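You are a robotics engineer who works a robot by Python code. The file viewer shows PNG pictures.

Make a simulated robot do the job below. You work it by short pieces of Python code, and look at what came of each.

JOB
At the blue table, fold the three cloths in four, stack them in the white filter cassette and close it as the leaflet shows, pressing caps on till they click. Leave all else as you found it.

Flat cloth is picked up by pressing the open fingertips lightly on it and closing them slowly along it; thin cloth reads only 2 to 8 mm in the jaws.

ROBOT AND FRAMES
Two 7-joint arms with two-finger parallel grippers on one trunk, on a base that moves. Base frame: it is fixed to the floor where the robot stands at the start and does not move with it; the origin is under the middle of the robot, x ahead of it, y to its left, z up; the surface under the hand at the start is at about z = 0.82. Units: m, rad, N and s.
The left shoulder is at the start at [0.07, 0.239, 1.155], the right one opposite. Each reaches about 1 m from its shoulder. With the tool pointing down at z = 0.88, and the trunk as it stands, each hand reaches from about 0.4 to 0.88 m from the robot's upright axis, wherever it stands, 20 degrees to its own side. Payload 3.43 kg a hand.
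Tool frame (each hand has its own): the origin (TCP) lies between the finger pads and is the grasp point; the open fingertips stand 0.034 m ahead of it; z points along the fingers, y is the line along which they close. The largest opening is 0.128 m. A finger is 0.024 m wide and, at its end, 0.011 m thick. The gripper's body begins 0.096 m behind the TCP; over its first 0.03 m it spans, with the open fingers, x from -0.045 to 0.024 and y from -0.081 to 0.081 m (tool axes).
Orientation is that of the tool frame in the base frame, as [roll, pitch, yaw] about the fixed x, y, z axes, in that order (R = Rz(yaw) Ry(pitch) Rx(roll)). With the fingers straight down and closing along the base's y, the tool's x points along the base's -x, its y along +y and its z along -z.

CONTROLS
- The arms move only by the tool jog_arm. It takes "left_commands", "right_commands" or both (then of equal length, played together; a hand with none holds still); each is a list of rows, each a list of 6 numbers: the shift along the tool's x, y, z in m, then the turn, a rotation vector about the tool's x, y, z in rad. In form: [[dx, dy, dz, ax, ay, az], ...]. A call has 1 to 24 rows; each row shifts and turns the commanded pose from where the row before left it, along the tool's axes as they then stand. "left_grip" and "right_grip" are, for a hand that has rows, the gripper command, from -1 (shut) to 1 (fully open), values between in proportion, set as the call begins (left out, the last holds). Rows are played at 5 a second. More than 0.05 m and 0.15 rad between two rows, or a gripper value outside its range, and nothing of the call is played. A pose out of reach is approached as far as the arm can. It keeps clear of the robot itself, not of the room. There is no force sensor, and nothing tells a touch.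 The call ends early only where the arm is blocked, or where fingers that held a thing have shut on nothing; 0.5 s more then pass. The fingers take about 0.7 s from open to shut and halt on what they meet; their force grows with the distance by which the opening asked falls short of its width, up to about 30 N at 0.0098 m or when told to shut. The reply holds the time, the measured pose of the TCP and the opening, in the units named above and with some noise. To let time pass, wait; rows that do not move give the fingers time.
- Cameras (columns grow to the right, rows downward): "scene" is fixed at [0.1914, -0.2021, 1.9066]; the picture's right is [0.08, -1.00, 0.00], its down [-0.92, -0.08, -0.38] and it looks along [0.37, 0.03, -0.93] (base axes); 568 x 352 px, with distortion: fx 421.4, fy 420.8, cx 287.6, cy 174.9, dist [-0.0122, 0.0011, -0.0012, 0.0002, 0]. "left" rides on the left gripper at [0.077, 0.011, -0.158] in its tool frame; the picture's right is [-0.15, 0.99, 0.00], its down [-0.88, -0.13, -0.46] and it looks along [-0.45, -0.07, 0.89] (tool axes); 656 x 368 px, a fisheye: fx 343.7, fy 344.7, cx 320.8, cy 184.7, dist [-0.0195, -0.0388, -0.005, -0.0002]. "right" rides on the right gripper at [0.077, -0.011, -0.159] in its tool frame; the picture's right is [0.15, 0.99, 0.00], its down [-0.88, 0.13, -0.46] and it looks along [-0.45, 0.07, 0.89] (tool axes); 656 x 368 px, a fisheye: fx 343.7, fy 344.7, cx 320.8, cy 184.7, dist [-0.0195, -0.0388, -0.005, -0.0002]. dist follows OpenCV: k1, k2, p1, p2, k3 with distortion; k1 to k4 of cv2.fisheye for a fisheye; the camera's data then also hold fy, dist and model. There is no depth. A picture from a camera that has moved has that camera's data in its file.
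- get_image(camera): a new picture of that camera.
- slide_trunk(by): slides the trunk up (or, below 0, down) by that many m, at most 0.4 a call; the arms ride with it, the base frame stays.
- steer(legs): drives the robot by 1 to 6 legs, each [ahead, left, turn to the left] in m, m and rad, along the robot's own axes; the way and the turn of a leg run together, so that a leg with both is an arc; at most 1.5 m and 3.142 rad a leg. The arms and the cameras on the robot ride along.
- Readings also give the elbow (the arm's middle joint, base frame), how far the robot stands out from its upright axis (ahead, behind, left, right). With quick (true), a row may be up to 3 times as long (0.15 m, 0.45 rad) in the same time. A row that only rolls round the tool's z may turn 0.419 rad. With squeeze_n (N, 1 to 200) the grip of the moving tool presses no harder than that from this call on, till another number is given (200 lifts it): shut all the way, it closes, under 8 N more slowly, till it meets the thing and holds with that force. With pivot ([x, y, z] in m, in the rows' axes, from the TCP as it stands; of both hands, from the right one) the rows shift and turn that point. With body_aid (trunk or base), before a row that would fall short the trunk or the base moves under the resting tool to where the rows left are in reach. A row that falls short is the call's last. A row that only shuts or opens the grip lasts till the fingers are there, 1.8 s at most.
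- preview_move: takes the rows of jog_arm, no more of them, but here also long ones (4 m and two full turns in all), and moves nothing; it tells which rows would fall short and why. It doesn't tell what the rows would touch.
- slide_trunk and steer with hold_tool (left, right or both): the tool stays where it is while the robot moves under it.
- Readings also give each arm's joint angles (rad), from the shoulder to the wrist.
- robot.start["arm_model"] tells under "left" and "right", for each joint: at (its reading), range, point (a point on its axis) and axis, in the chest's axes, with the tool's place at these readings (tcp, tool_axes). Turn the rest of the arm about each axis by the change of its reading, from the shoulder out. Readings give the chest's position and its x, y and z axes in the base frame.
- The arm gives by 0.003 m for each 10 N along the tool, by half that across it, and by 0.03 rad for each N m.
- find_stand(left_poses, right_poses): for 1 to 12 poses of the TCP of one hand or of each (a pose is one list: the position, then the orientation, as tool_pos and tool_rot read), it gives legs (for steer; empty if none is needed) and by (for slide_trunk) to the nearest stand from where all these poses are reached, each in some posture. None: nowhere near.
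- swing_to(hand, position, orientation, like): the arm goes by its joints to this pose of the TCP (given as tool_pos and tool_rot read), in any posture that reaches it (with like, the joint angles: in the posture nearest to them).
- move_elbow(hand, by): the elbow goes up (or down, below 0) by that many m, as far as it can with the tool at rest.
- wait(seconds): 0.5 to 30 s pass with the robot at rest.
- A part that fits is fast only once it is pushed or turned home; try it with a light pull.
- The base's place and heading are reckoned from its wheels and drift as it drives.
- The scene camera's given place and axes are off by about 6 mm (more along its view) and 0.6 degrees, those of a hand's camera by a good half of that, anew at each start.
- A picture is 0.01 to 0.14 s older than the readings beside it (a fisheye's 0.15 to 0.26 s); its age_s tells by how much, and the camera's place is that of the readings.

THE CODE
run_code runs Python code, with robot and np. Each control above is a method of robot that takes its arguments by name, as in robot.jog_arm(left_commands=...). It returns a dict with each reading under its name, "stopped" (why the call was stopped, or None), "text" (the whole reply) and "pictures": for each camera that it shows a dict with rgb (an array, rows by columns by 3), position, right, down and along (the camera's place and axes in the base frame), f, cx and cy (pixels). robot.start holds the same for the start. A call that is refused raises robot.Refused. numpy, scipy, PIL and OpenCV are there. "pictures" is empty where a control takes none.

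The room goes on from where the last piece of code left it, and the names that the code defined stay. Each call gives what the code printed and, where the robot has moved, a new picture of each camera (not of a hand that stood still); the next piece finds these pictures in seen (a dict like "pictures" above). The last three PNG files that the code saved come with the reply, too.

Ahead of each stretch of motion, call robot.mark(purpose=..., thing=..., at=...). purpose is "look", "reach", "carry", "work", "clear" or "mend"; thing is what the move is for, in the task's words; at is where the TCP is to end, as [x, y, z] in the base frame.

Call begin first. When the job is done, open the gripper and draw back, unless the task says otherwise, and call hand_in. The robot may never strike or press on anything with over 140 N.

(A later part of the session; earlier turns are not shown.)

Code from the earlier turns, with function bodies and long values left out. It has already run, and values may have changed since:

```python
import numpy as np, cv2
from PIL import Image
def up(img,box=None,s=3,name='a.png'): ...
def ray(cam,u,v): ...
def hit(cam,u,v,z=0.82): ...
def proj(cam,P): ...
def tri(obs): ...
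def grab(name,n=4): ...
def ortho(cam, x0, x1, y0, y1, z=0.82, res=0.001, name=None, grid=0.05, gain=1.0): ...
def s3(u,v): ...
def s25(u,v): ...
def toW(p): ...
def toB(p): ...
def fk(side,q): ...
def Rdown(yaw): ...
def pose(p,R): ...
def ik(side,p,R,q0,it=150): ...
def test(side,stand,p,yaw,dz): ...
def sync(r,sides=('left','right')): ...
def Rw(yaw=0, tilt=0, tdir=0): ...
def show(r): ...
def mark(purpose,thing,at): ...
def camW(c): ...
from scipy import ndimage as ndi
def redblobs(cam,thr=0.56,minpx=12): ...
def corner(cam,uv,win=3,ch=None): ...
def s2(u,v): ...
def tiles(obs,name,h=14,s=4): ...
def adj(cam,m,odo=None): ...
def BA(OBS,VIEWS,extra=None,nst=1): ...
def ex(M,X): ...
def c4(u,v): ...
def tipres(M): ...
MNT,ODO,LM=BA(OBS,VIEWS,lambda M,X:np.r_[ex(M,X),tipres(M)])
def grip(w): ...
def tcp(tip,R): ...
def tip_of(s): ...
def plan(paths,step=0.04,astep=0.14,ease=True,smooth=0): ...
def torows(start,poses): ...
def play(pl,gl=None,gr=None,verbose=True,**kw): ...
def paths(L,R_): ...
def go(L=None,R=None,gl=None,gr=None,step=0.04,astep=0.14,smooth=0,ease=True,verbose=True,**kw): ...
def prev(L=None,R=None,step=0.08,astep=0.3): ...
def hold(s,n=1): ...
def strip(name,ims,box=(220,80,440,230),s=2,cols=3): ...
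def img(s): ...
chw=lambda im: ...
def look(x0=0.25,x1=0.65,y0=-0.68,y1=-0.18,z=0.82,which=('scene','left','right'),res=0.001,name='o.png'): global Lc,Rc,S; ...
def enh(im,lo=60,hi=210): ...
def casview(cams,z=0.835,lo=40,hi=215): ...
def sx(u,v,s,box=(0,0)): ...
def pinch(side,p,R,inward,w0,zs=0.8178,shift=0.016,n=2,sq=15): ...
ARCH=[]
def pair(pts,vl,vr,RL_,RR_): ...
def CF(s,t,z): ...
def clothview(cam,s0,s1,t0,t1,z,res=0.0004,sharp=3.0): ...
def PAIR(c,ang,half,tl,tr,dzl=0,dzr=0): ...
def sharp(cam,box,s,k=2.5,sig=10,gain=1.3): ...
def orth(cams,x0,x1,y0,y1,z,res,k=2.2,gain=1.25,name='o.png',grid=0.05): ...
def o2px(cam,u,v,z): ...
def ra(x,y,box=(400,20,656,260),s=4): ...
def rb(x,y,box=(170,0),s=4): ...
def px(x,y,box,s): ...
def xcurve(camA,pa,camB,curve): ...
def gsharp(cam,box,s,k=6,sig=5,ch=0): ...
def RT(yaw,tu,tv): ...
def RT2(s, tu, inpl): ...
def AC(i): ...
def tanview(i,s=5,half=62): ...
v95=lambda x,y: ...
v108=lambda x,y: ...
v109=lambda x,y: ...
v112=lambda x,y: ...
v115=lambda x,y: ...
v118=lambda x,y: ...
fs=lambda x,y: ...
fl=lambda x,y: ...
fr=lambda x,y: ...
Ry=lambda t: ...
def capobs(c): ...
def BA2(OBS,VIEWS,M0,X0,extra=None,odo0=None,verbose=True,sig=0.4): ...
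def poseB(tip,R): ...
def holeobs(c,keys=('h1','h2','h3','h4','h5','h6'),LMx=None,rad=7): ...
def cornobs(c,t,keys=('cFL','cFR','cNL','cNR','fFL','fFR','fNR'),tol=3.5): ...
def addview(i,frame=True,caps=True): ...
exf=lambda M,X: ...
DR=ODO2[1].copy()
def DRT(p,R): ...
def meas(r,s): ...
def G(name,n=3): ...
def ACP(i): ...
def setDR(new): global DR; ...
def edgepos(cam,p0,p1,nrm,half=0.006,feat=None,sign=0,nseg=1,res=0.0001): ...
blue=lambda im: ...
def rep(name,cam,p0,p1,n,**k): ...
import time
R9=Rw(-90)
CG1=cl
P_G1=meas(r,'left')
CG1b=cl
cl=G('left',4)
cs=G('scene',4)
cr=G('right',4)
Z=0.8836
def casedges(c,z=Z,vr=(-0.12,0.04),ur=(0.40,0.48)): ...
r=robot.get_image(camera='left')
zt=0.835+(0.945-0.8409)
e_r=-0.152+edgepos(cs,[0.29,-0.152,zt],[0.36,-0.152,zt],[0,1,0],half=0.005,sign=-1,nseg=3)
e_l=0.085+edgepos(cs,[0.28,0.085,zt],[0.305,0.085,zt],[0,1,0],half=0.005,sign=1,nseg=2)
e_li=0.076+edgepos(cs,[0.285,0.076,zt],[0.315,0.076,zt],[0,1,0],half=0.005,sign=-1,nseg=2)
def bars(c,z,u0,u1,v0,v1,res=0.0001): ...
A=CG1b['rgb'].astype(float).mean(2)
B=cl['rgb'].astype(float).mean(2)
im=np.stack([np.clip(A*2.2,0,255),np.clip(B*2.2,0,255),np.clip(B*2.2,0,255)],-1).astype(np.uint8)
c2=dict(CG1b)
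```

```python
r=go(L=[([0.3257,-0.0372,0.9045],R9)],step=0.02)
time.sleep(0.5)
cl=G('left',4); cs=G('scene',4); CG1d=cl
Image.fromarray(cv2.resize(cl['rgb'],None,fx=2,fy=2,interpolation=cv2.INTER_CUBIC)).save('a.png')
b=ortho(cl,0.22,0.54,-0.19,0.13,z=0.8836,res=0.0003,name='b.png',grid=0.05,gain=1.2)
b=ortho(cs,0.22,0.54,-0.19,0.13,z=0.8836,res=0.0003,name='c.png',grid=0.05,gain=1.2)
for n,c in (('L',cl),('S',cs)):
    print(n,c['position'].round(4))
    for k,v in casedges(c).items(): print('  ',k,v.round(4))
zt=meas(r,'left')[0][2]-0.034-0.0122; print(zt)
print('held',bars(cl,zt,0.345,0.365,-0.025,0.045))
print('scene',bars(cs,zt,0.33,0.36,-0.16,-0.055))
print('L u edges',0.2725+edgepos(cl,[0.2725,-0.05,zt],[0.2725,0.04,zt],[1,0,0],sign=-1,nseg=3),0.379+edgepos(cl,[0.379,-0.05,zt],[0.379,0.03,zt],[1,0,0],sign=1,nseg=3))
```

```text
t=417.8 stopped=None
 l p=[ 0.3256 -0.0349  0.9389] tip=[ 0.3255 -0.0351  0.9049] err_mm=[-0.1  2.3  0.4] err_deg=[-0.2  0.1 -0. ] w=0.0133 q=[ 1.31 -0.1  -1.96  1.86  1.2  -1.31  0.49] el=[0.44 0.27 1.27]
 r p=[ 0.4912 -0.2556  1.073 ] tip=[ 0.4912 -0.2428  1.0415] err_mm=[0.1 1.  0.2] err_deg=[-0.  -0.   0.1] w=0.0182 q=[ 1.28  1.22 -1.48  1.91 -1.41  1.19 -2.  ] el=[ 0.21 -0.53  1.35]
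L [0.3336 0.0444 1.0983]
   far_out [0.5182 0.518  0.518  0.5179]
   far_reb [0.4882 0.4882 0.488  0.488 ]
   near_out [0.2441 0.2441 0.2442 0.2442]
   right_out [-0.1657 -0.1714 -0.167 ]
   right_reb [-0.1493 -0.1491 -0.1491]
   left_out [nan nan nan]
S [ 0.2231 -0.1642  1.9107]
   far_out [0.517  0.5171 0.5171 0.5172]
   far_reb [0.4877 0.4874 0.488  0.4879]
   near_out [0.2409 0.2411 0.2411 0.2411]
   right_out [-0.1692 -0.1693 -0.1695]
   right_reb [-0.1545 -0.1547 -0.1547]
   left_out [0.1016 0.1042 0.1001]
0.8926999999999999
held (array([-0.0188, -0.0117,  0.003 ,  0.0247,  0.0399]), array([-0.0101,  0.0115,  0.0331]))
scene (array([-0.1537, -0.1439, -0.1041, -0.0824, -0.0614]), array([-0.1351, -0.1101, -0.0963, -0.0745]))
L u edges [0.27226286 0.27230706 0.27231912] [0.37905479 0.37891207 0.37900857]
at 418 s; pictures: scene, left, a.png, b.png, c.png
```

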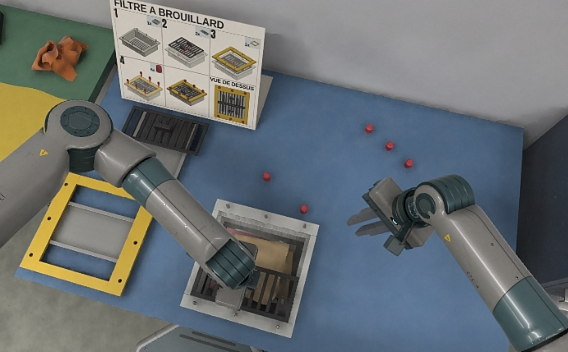

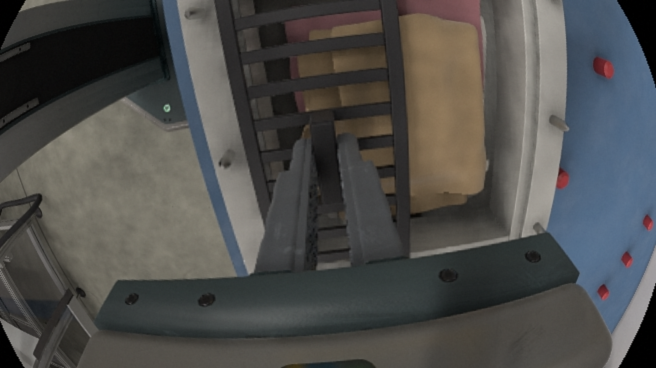

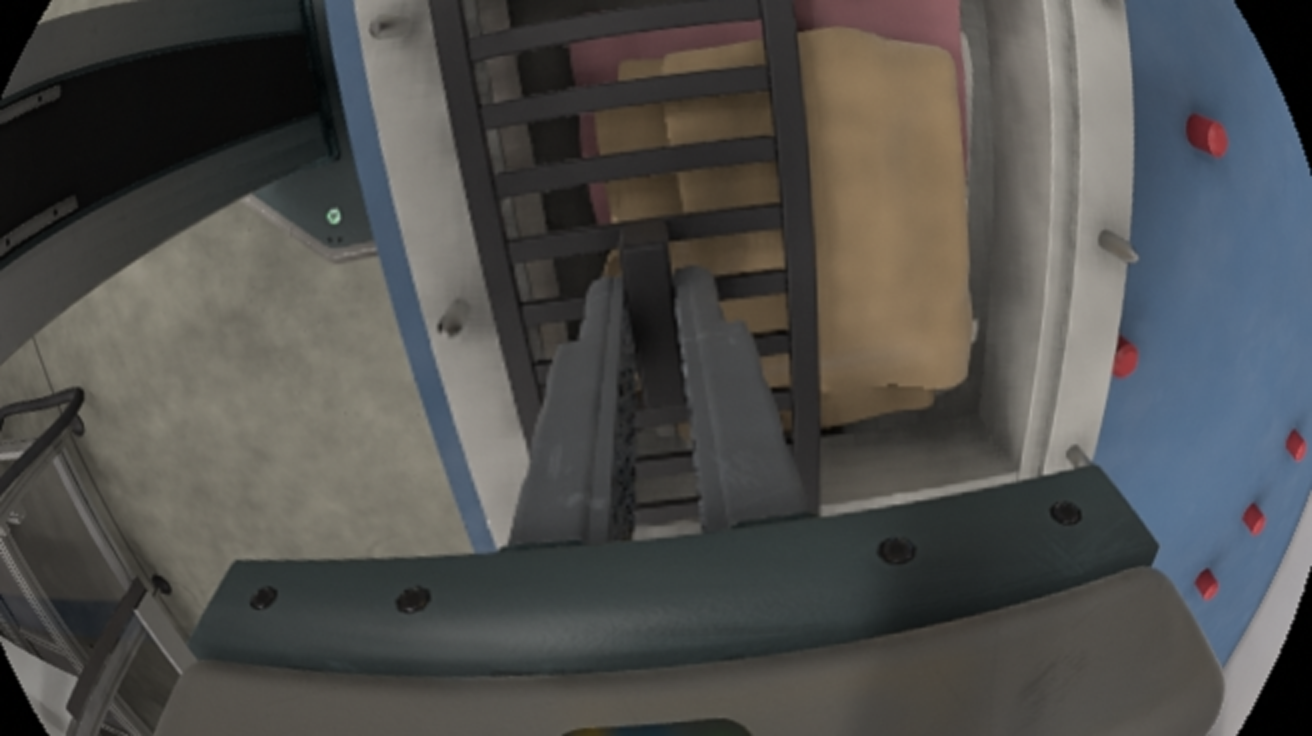

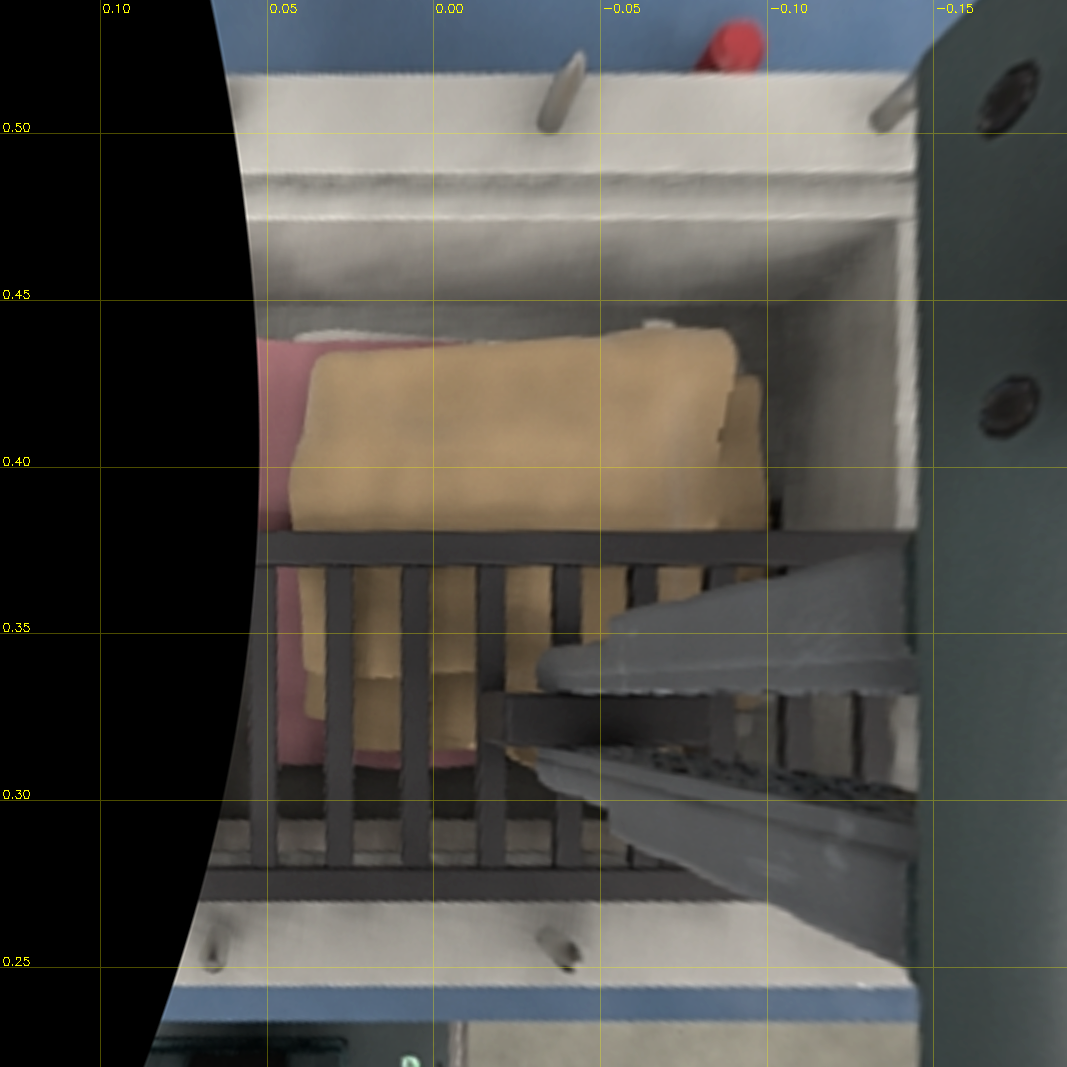

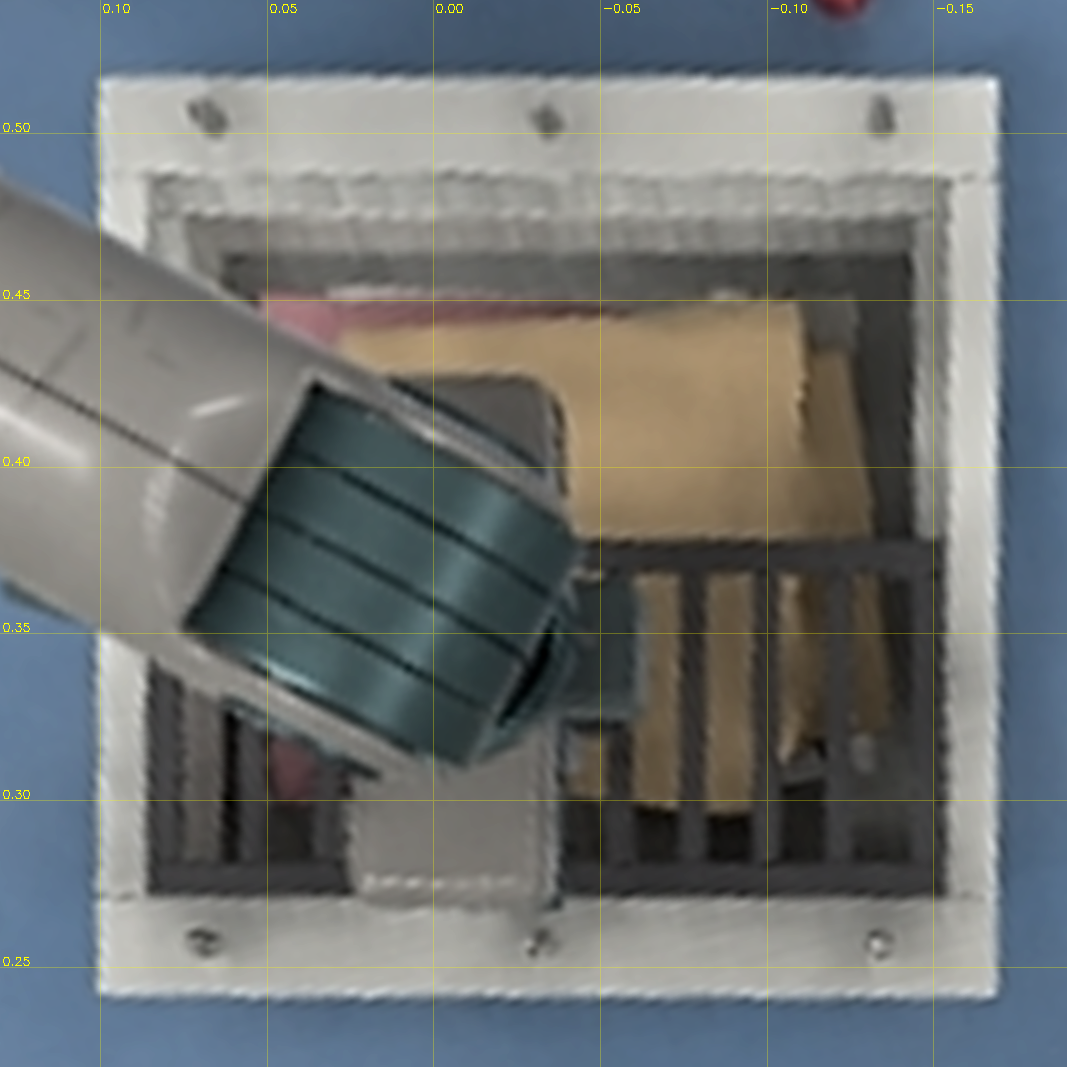

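```python
def settle(t=0.5):
    r=robot.wait(seconds=t); show(r); return r
r=settle()
cl=G('left',4); cs=G('scene',4); CG1d=cl
print(cl.get('age_s'),cs.get('age_s'))
b=ortho(cl,0.22,0.54,-0.19,0.13,z=0.8836,res=0.0003,name='b.png',grid=0.05,gain=1.2)
b=ortho(cs,0.22,0.54,-0.19,0.13,z=0.8836,res=0.0003,name='c.png',grid=0.05,gain=1.2)
for n,c in (('L',cl),('S',cs)):
    print(n,c['position'].round(4))
    for k,v in casedges(c).items(): print('  ',k,v.round(4))
zt=meas(r,'left')[0][2]-0.034-0.0122; print(zt)
print('held',bars(cl,zt,0.345,0.365,-0.025,0.045))
print('scene',bars(cs,zt,0.33,0.36,-0.16,-0.055))
print('L u edges',0.2725+edgepos(cl,[0.2725,-0.05,zt],[0.2725,0.04,zt],[1,0,0],sign=-1,nseg=3),0.379+edgepos(cl,[0.379,-0.05,zt],[0.379,0.03,zt],[1,0,0],sign=1,nseg=3))
print('S far edge',0.379+edgepos(cs,[0.379,-0.125,zt],[0.379,-0.05,zt],[1,0,0],sign=1,nseg=3))
```

```text
t=418.3 stopped=None
 l p=[ 0.3255 -0.0349  0.9389] tip=[ 0.3254 -0.0351  0.9049] err_mm=[-0.2  2.3  0.4] err_deg=[-0.2  0.1 -0. ] w=0.0133 q=[ 1.31 -0.1  -1.96  1.86  1.2  -1.31  0.49] el=[0.44 0.27 1.27]
 r p=[ 0.4912 -0.2555  1.073 ] tip=[ 0.4911 -0.2427  1.0415] err_mm=[0.1 1.1 0.2] err_deg=[-0.  -0.   0.1] w=0.0182 q=[ 1.28  1.22 -1.48  1.91 -1.41  1.19 -2.01] el=[ 0.21 -0.53  1.35]
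0.19 0.083
L [0.3335 0.0444 1.0983]
   far_out [0.5198 0.5196 0.5195 0.5194]
   far_reb [0.4895 0.4895 0.4894 0.4893]
   near_out [0.243  0.2431 0.2431 0.2432]
   right_out [-0.1661 -0.1728 -0.1724]
   right_reb [-0.1492 -0.149  -0.1596]
   left_out [nan nan nan]
S [ 0.2231 -0.1642  1.9107]
   far_out [0.517  0.5171 0.5171 0.5172]
   far_reb [0.4876 0.4874 0.488  0.488 ]
   near_out [0.2409 0.2411 0.2411 0.2411]
   right_out [-0.1692 -0.1693 -0.1695]
   right_reb [-0.1545 -0.1547 -0.1546]
   left_out [0.1017 0.1041 0.1002]
0.8926999999999999
held (array([-0.0188, -0.0117,  0.0031,  0.0247,  0.04  ]), array([-0.0101,  0.0115,  0.0331]))
scene (array([-0.1539, -0.1439, -0.1045, -0.0826, -0.0617]), array([-0.1352, -0.1102, -0.0964, -0.0747]))
L u edges [0.27216126 0.27219828 0.27222141] [0.37896264 0.37883413 0.37892119]
S far edge [0.37681892 0.37699688 0.37685851]
at 418 s; pictures: scene, b.png, c.png
```

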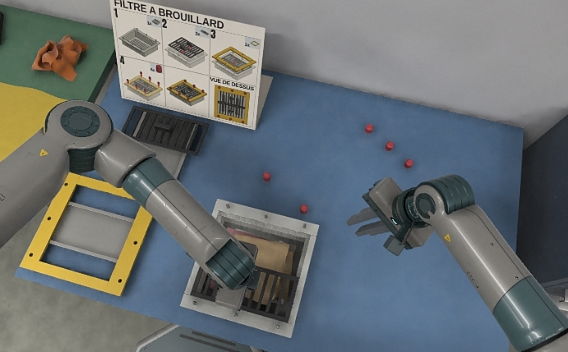

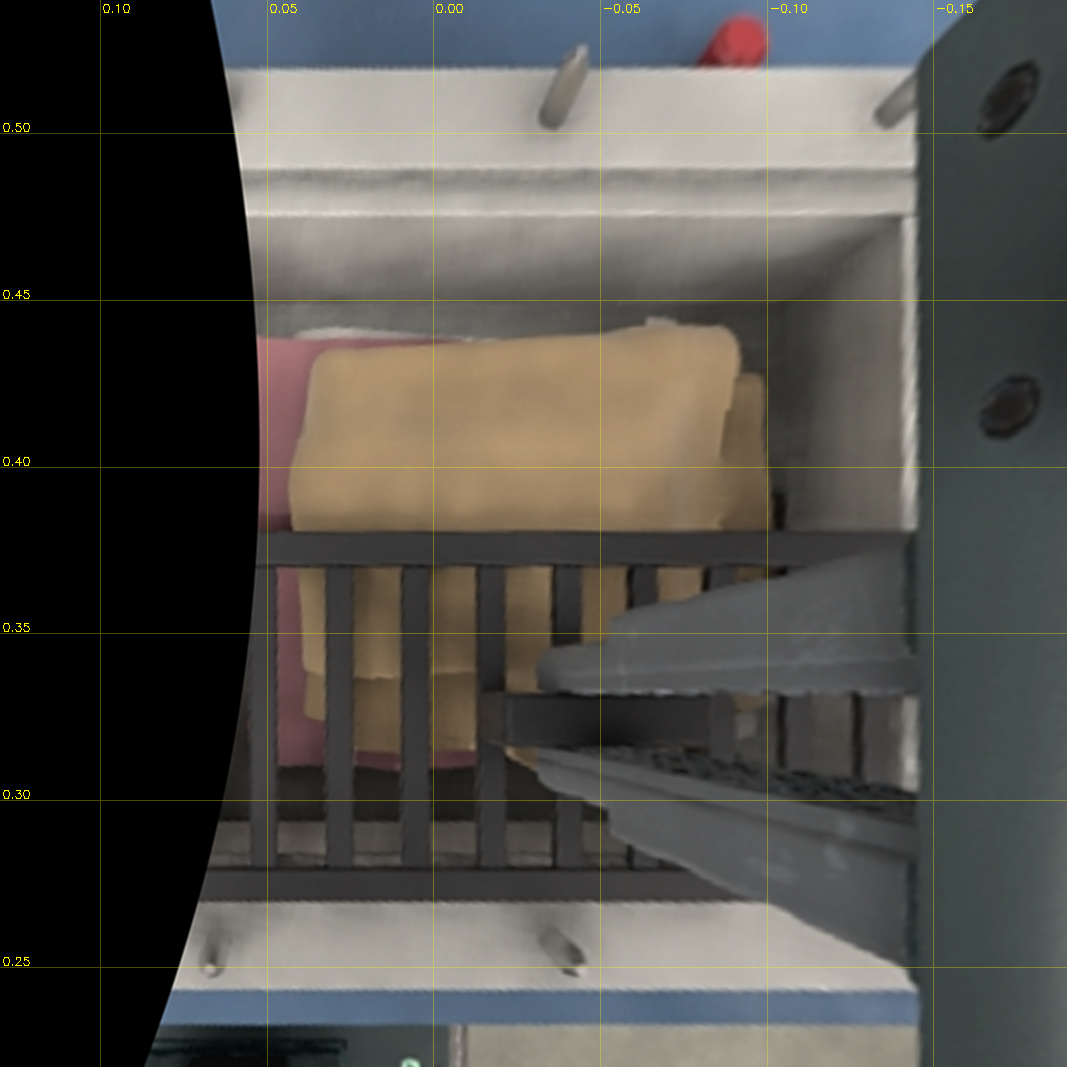

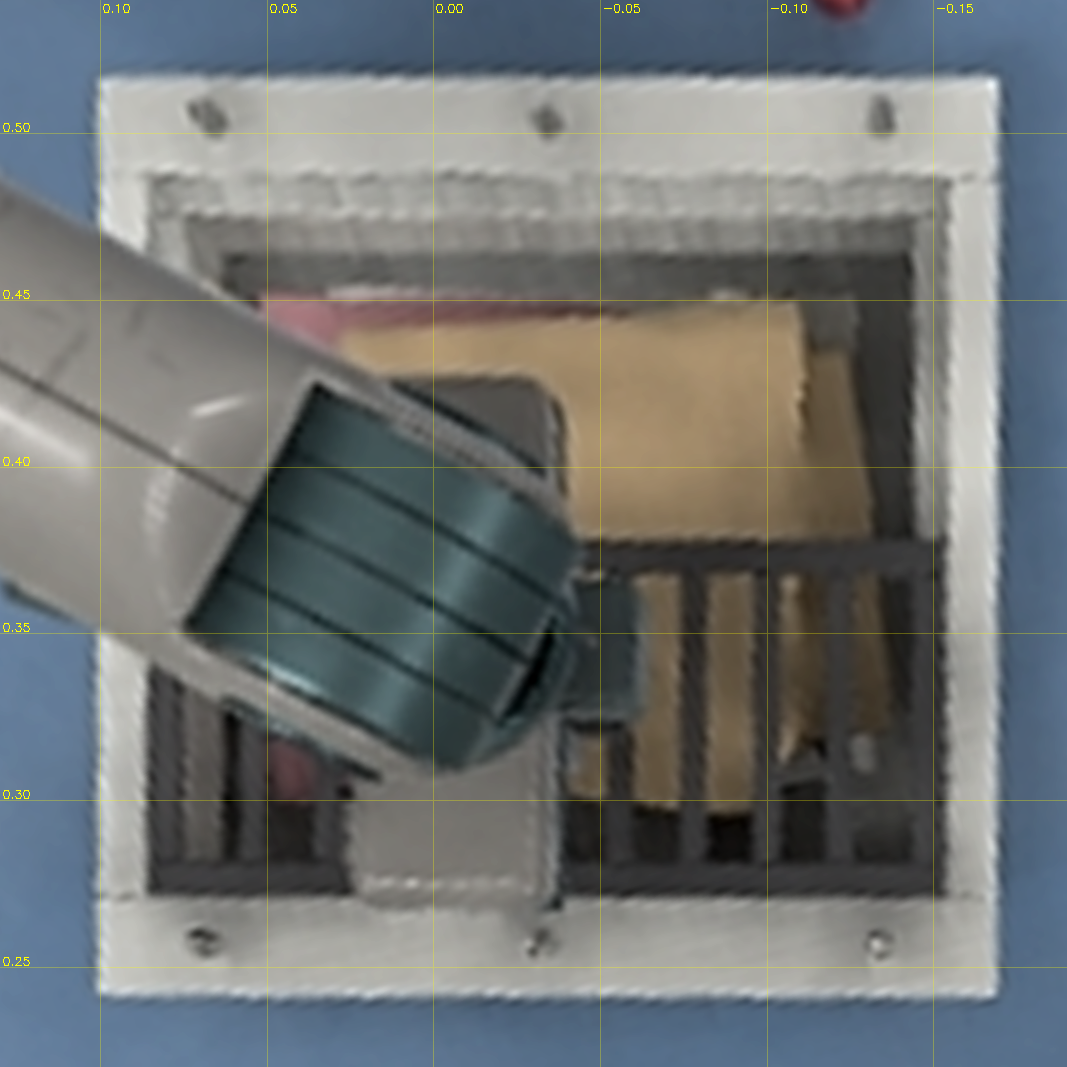

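```python
r=go(L=[([0.3274,-0.0362,0.9025],R9),([0.3274,-0.0362,0.8935],R9)],step=0.005,ease=False)
r=settle()
cl=G('left',4); cs=G('scene',4); CG1e=cl
b=ortho(cl,0.22,0.54,-0.19,0.13,z=0.8836,res=0.0003,name='b.png',grid=0.05,gain=1.2)
b=ortho(cs,0.22,0.54,-0.19,0.13,z=0.8836,res=0.0003,name='c.png',grid=0.05,gain=1.2)
for n,c in (('L',cl),):
    print(n,c['position'].round(4))
    for k,v in casedges(c).items(): print('  ',k,v.round(4))
zt=meas(r,'left')[0][2]-0.034-0.0122; print(zt)
print('held',bars(cl,zt,0.345,0.365,-0.025,0.045))
print('scene',bars(cs,zt,0.33,0.36,-0.16,-0.055))
print('L u edges',0.274+edgepos(cl,[0.274,-0.05,zt],[0.274,0.04,zt],[1,0,0],sign=-1,nseg=3),0.379+edgepos(cl,[0.379,-0.05,zt],[0.379,0.03,zt],[1,0,0],sign=1,nseg=3))
print('S far edge',0.379+edgepos(cs,[0.379,-0.125,zt],[0.379,-0.05,zt],[1,0,0],sign=1,nseg=3))
```

```text
t=419.3 stopped=None
 l p=[ 0.3273 -0.0339  0.9279] tip=[ 0.3273 -0.034   0.8939] err_mm=[-0.1  2.3  0.4] err_deg=[-0.2  0.1 -0. ] w=0.0133 q=[ 1.29 -0.1  -1.97  1.84  1.19 -1.3   0.48] el=[0.44 0.27 1.27]
 r p=[ 0.4912 -0.2555  1.073 ] tip=[ 0.4911 -0.2427  1.0415] err_mm=[0.1 1.1 0.2] err_deg=[-0.  -0.   0.1] w=0.0182 q=[ 1.28  1.22 -1.48  1.91 -1.41  1.19 -2.01] el=[ 0.21 -0.53  1.35]
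t=419.8 stopped=None
 l p=[ 0.3277 -0.0339  0.9275] tip=[ 0.3276 -0.0341  0.8935] err_mm=[0.3 2.3 0. ] err_deg=[-0.2  0.1 -0. ] w=0.0133 q=[ 1.29 -0.1  -1.97  1.84  1.19 -1.3   0.48] el=[0.44 0.27 1.27]
 r p=[ 0.4912 -0.2555  1.073 ] tip=[ 0.4911 -0.2427  1.0415] err_mm=[0.1 1.1 0.2] err_deg=[-0.  -0.   0.1] w=0.0182 q=[ 1.28  1.22 -1.48  1.91 -1.41  1.19 -2.01] el=[ 0.21 -0.53  1.35]
L [0.3355 0.0455 1.0868]
   far_out [0.5196 0.5195 0.5194 0.5194]
   far_reb [0.4895 0.4893 0.4892 0.4892]
   near_out [0.243  0.2431 0.2431 0.2432]
   right_out [-0.1719 -0.17   -0.172 ]
   right_reb [-0.1494 -0.1565 -0.1529]
   left_out [nan nan nan]
0.8813
held (array([-0.0177, -0.0106,  0.0042,  0.0111,  0.0258,  0.0328,  0.0399]), array([-0.009 ,  0.0126,  0.0342]))
scene (array([-0.1541, -0.0605]), array([-0.1577, -0.1504, -0.1345, -0.1242, -0.1096, -0.0954, -0.0737,
       -0.0643]))
L u edges [0.27185594 0.27188558 0.27191567] [0.38101146 0.38102341 0.38098458]
S far edge [0.3789914  0.37924902 0.37905276]
at 420 s; pictures: scene, left, b.png, c.png
```

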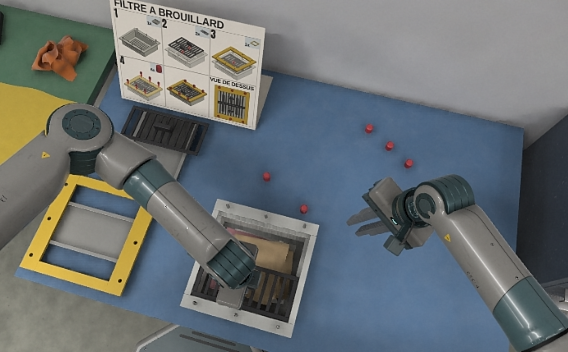

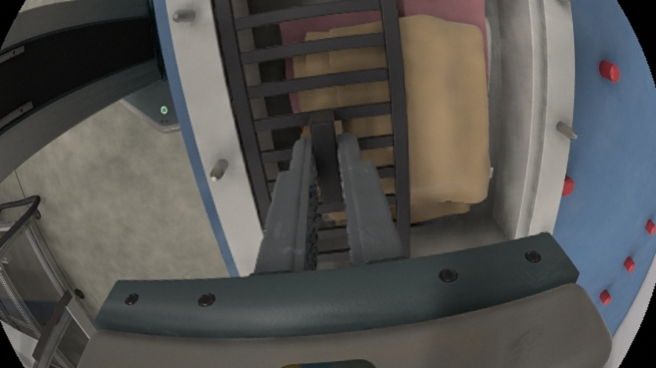

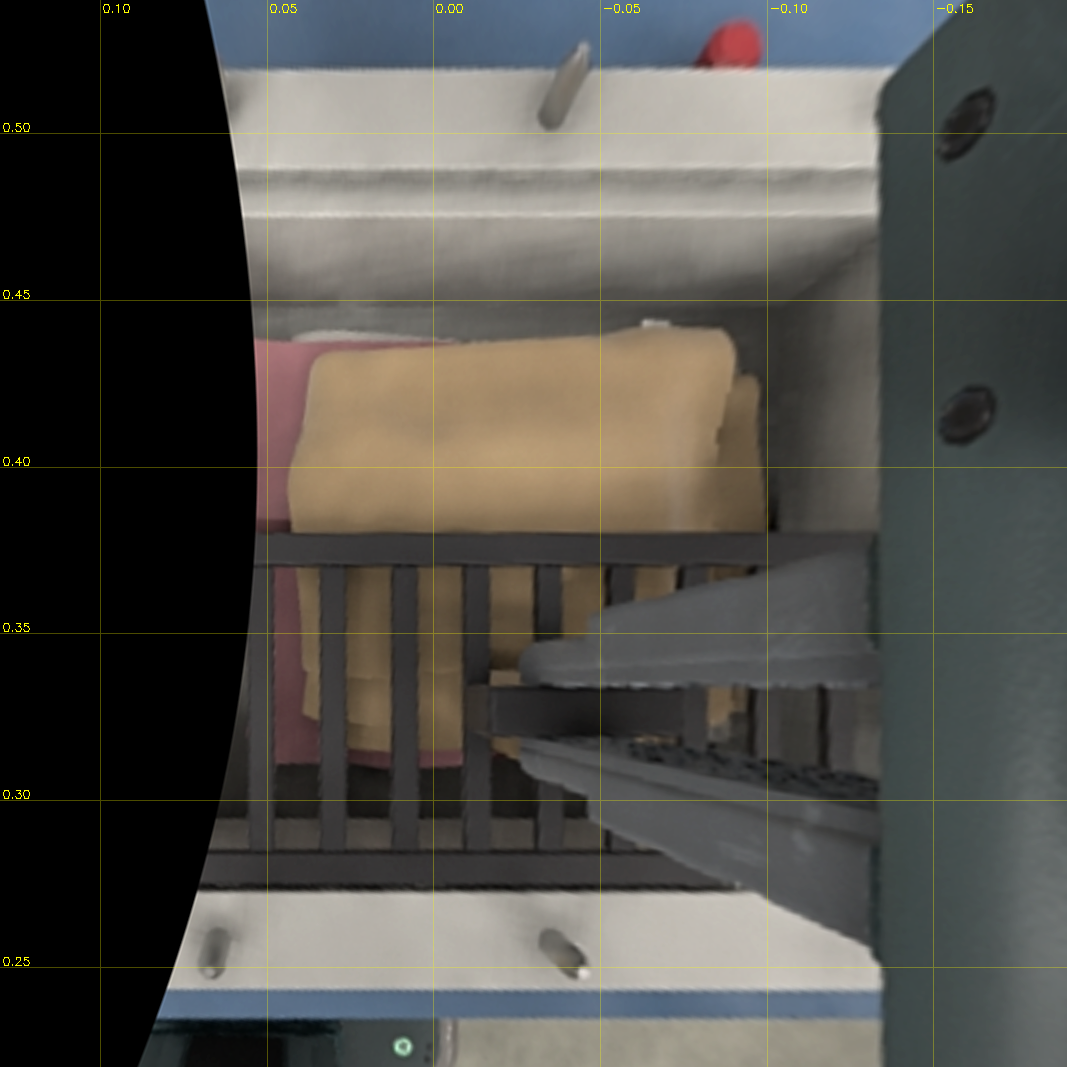

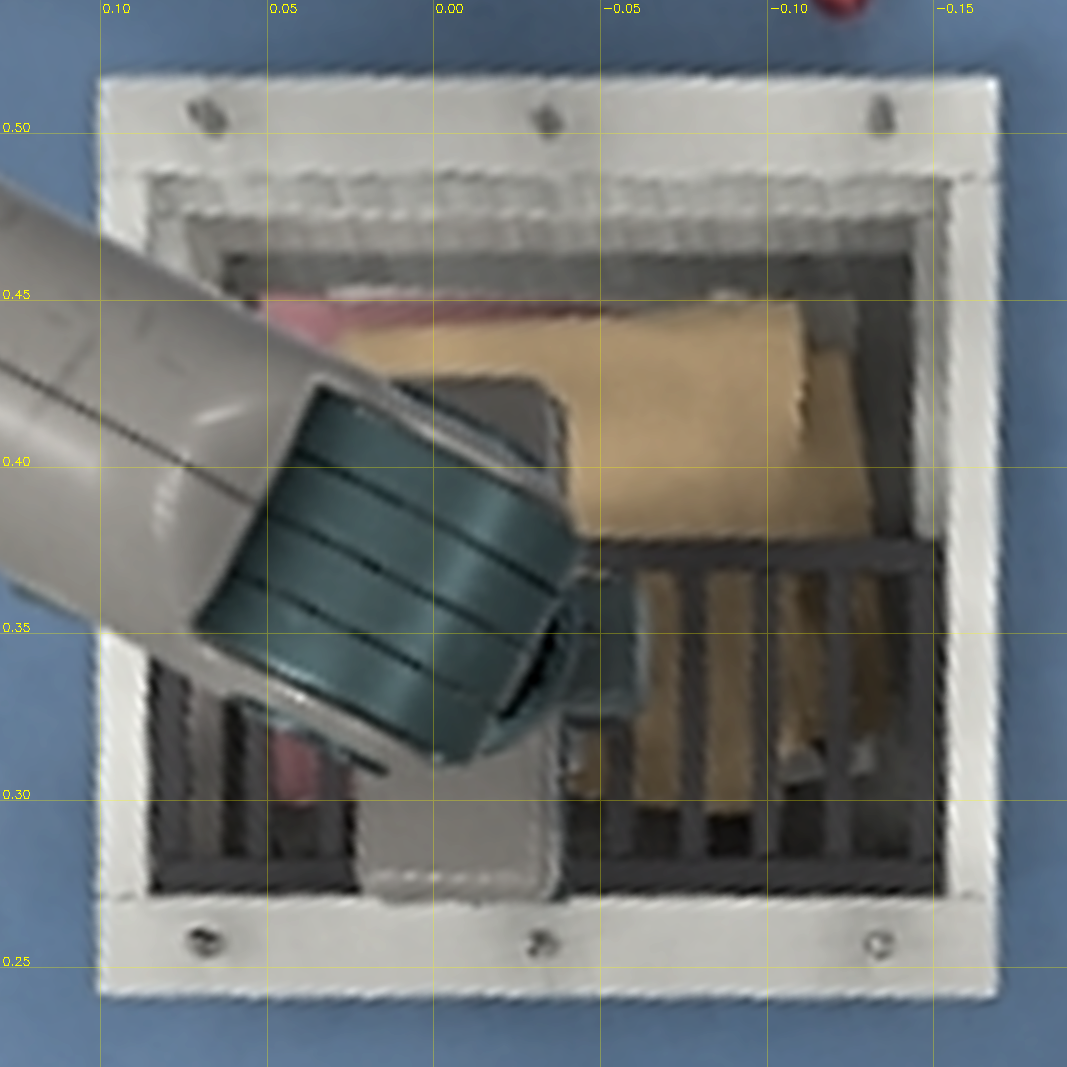

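```python
r=go(L=[([0.3263,-0.0362,0.8905],R9)],step=0.005,ease=False)
r=settle()
cl=G('left',4); CG1f=cl
b=ortho(cl,0.22,0.54,-0.19,0.13,z=0.8836,res=0.0003,name='b.png',grid=0.05,gain=1.2)
for k,v in casedges(cl).items(): print('  ',k,v.round(4))
zt=meas(r,'left')[0][2]-0.034-0.0122; print(zt)
print('held',bars(cl,zt,0.345,0.365,-0.025,0.045))
print('L u edges',0.274+edgepos(cl,[0.274,-0.05,zt],[0.274,0.04,zt],[1,0,0],sign=-1,nseg=3),0.379+edgepos(cl,[0.379,-0.05,zt],[0.379,0.03,zt],[1,0,0],sign=1,nseg=3))
A=CG1e['rgb'].astype(float).mean(2); B=cl['rgb'].astype(float).mean(2)
im=np.stack([np.clip(A*2.2,0,255),np.clip(B*2.2,0,255),np.clip(B*2.2,0,255)],-1).astype(np.uint8)
Image.fromarray(cv2.resize(im[0:290,190:450],None,fx=4,fy=4,interpolation=cv2.INTER_CUBIC)).save('a.png')
```

```text
t=420.4 stopped=None
 l p=[ 0.3264 -0.034   0.9269] tip=[ 0.3265 -0.034   0.8929] err_mm=[0.1 2.2 2.4] err_deg=[-0.1 -0.1 -0. ] w=0.0133 q=[ 1.29 -0.1  -1.98  1.84  1.18 -1.3   0.48] el=[0.44 0.27 1.27]
 r p=[ 0.4911 -0.2556  1.0731] tip=[ 0.491  -0.2427  1.0416] err_mm=[0.  1.1 0.3] err_deg=[-0.  -0.   0.1] w=0.0182 q=[ 1.28  1.22 -1.48  1.91 -1.41  1.19 -2.01] el=[ 0.21 -0.53  1.35]
t=420.9 stopped=None
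 l p=[ 0.3264 -0.034   0.9269] tip=[ 0.3265 -0.034   0.8929] err_mm=[0.1 2.2 2.4] err_deg=[-0.1 -0.1 -0. ] w=0.0133 q=[ 1.29 -0.1  -1.98  1.84  1.18 -1.3   0.48] el=[0.44 0.27 1.27]
 r p=[ 0.4912 -0.2555  1.0729] tip=[ 0.4911 -0.2427  1.0414] err_mm=[0.1 1.1 0.1] err_deg=[-0.  -0.   0.1] w=0.0182 q=[ 1.28  1.22 -1.48  1.91 -1.41  1.19 -2.01] el=[ 0.21 -0.53  1.35]
   far_out [0.5197 0.5196 0.5194 0.5194]
   far_reb [0.4896 0.4894 0.4892 0.4892]
   near_out [0.2432 0.2432 0.2432 0.2432]
   right_out [-0.1657 -0.1686 -0.1711]
   right_reb [-0.1491 -0.1536 -0.1493]
   left_out [nan nan nan]
0.8806999999999999
held (array([-0.0177, -0.0105,  0.0042,  0.0112,  0.0258,  0.0399]), array([-0.009 ,  0.0126,  0.0342]))
L u edges [0.27172202 0.27173169 0.27179548] [0.38009105 0.38019756 0.38012596]
at 421 s; pictures: scene, b.png, a.png
```

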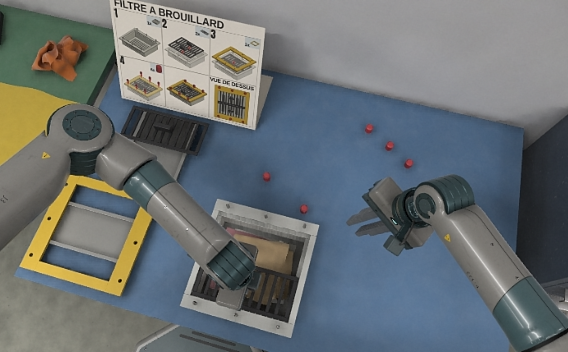

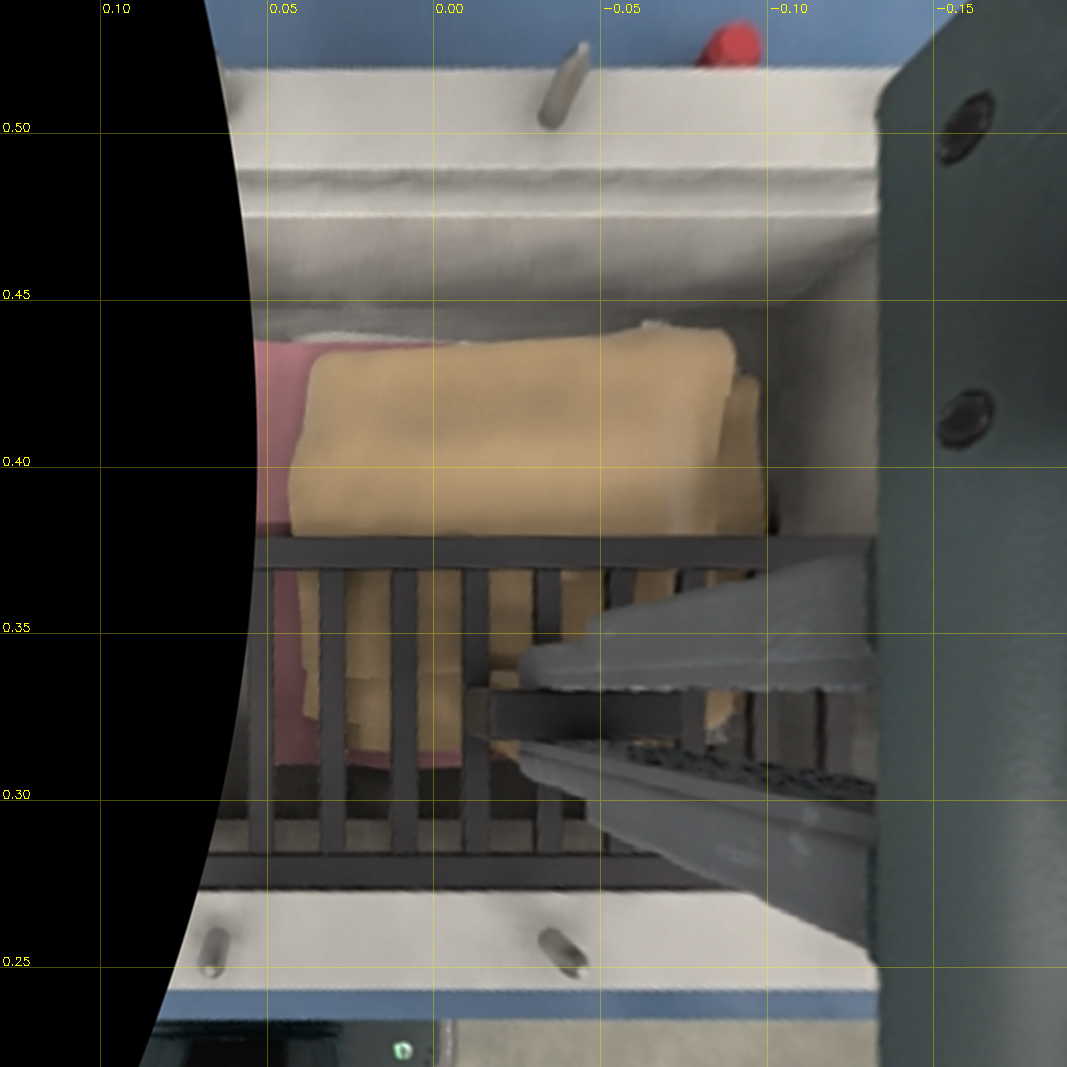

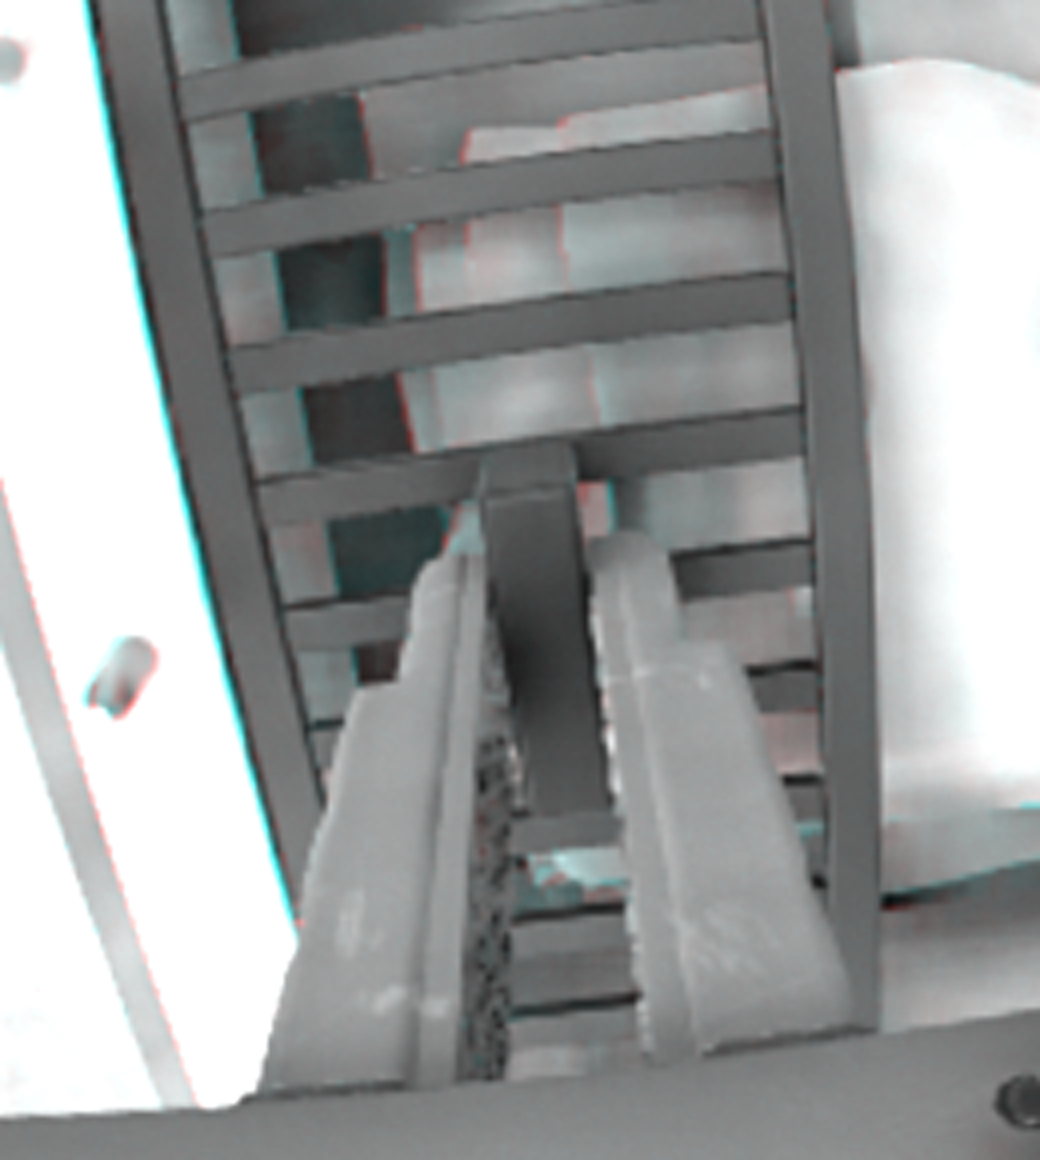

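```python
idx=[i for i,a in enumerate(ARCH) if a[0]=='left' and 410<a[2]<411]
far=adj(ARCH[idx[-1]][1],MNT['L'],DR)
for (a,b) in [((1104,253),(1273,268)),((1101,421),(1243,508)),((1062,97),(1208,27)),((1114,190),(1285,175)),((1143,353),(1308,413))]:
    print(tri([(far,a[0]/2-.25,a[1]/2-.25),(CG1b,b[0]/2-.25,b[1]/2-.25)]))
```

```text
(array([0.79822721, 0.33853828, 0.88778405]), [0.0001, 0.0001])
(array([0.80557941, 0.24115873, 0.90104567]), [0.0002, 0.0002])
(array([0.78365163, 0.41889633, 0.86118722]), [0.0007, 0.0007])
(array([0.80041221, 0.37412666, 0.89076515]), [0.0001, 0.0001])
(array([0.81495361, 0.29260138, 0.91723745]), [0.0007, 0.0007])
at 421 s; pictures: none, as the robot has not moved
```

```python
mark('clear','near black grid',tcp([0.3263,-0.0362,0.94],R9))
r=play({'left':hold('left',1)},gl=0.04,verbose=False)
mark('reach','far black grid',tcp([0.691,0.327,0.841],R9))
pp=[([0.3263,-0.0362,0.935],R9),([0.38,0.02,0.965],R9),([0.66,0.295,0.94],R9),([0.691,0.3252,0.885],R9),([0.691,0.3252,0.8415],R9)]
r=go(L=pp,step=[0.03,0.045,0.045,0.035,0.022],smooth=1)
r=settle()
cl=G('left',3); CG2=cl; cs=G('scene',4)
Image.fromarray(cv2.resize(cl['rgb'],None,fx=2,fy=2,interpolation=cv2.INTER_CUBIC)).save('a.png')
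b=ortho(cl,0.60,0.77,0.18,0.47,z=0.835,res=0.0003,name='b.png',grid=0.05,gain=2.2)
b=ortho(cs,0.22,0.54,-0.19,0.13,z=0.881,res=0.0003,name='c.png',grid=0.05,gain=1.2)
print(bars(cl,0.835,0.655,0.665,0.335,0.41))
print(0.638+edgepos(cl,[0.638,0.33,0.835],[0.638,0.40,0.835],[1,0,0],half=0.004,sign=-1,nseg=3),0.744+edgepos(cl,[0.744,0.33,0.835],[0.744,0.40,0.835],[1,0,0],half=0.004,sign=1,nseg=3))
```

```text
t=425.7 stopped=None
 l p=[0.6914 0.3272 0.8747] tip=[0.6914 0.3272 0.8407] err_mm=[ 0.4  2.  -0.8] err_deg=[ 0.   0.1 -0. ] w=0.0403 q=[ 1.28  0.4  -1.87  1.    1.56 -1.08 -0.93] el=[0.43 0.48 1.27]
 r p=[ 0.4912 -0.2555  1.073 ] tip=[ 0.4911 -0.2427  1.0415] err_mm=[0.1 1.1 0.2] err_deg=[-0.  -0.   0.1] w=0.0182 q=[ 1.28  1.23 -1.49  1.91 -1.41  1.19 -2.01] el=[ 0.21 -0.53  1.35]
t=426.2 stopped=None
 l p=[0.6915 0.3276 0.8746] tip=[0.6914 0.3276 0.8406] err_mm=[ 0.5  2.4 -0.9] err_deg=[ 0.1  0.  -0. ] w=0.0403 q=[ 1.28  0.4  -1.87  1.    1.56 -1.08 -0.93] el=[0.43 0.48 1.27]
 r p=[ 0.4913 -0.2555  1.073 ] tip=[ 0.4912 -0.2427  1.0415] err_mm=[0.2 1.2 0.2] err_deg=[-0.  -0.   0.1] w=0.0182 q=[ 1.28  1.23 -1.49  1.91 -1.41  1.19 -2.01] el=[ 0.21 -0.53  1.35]
(array([0.3445, 0.3518, 0.3663, 0.3736, 0.3883, 0.3953, 0.4094]), array([0.3534, 0.375 , 0.4011]))
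[0.63736422 0.63734374 0.6373257 ] [0.74609415 0.74630954 0.74657885]
at 426 s; pictures: scene, left, a.png, b.png, c.png
```

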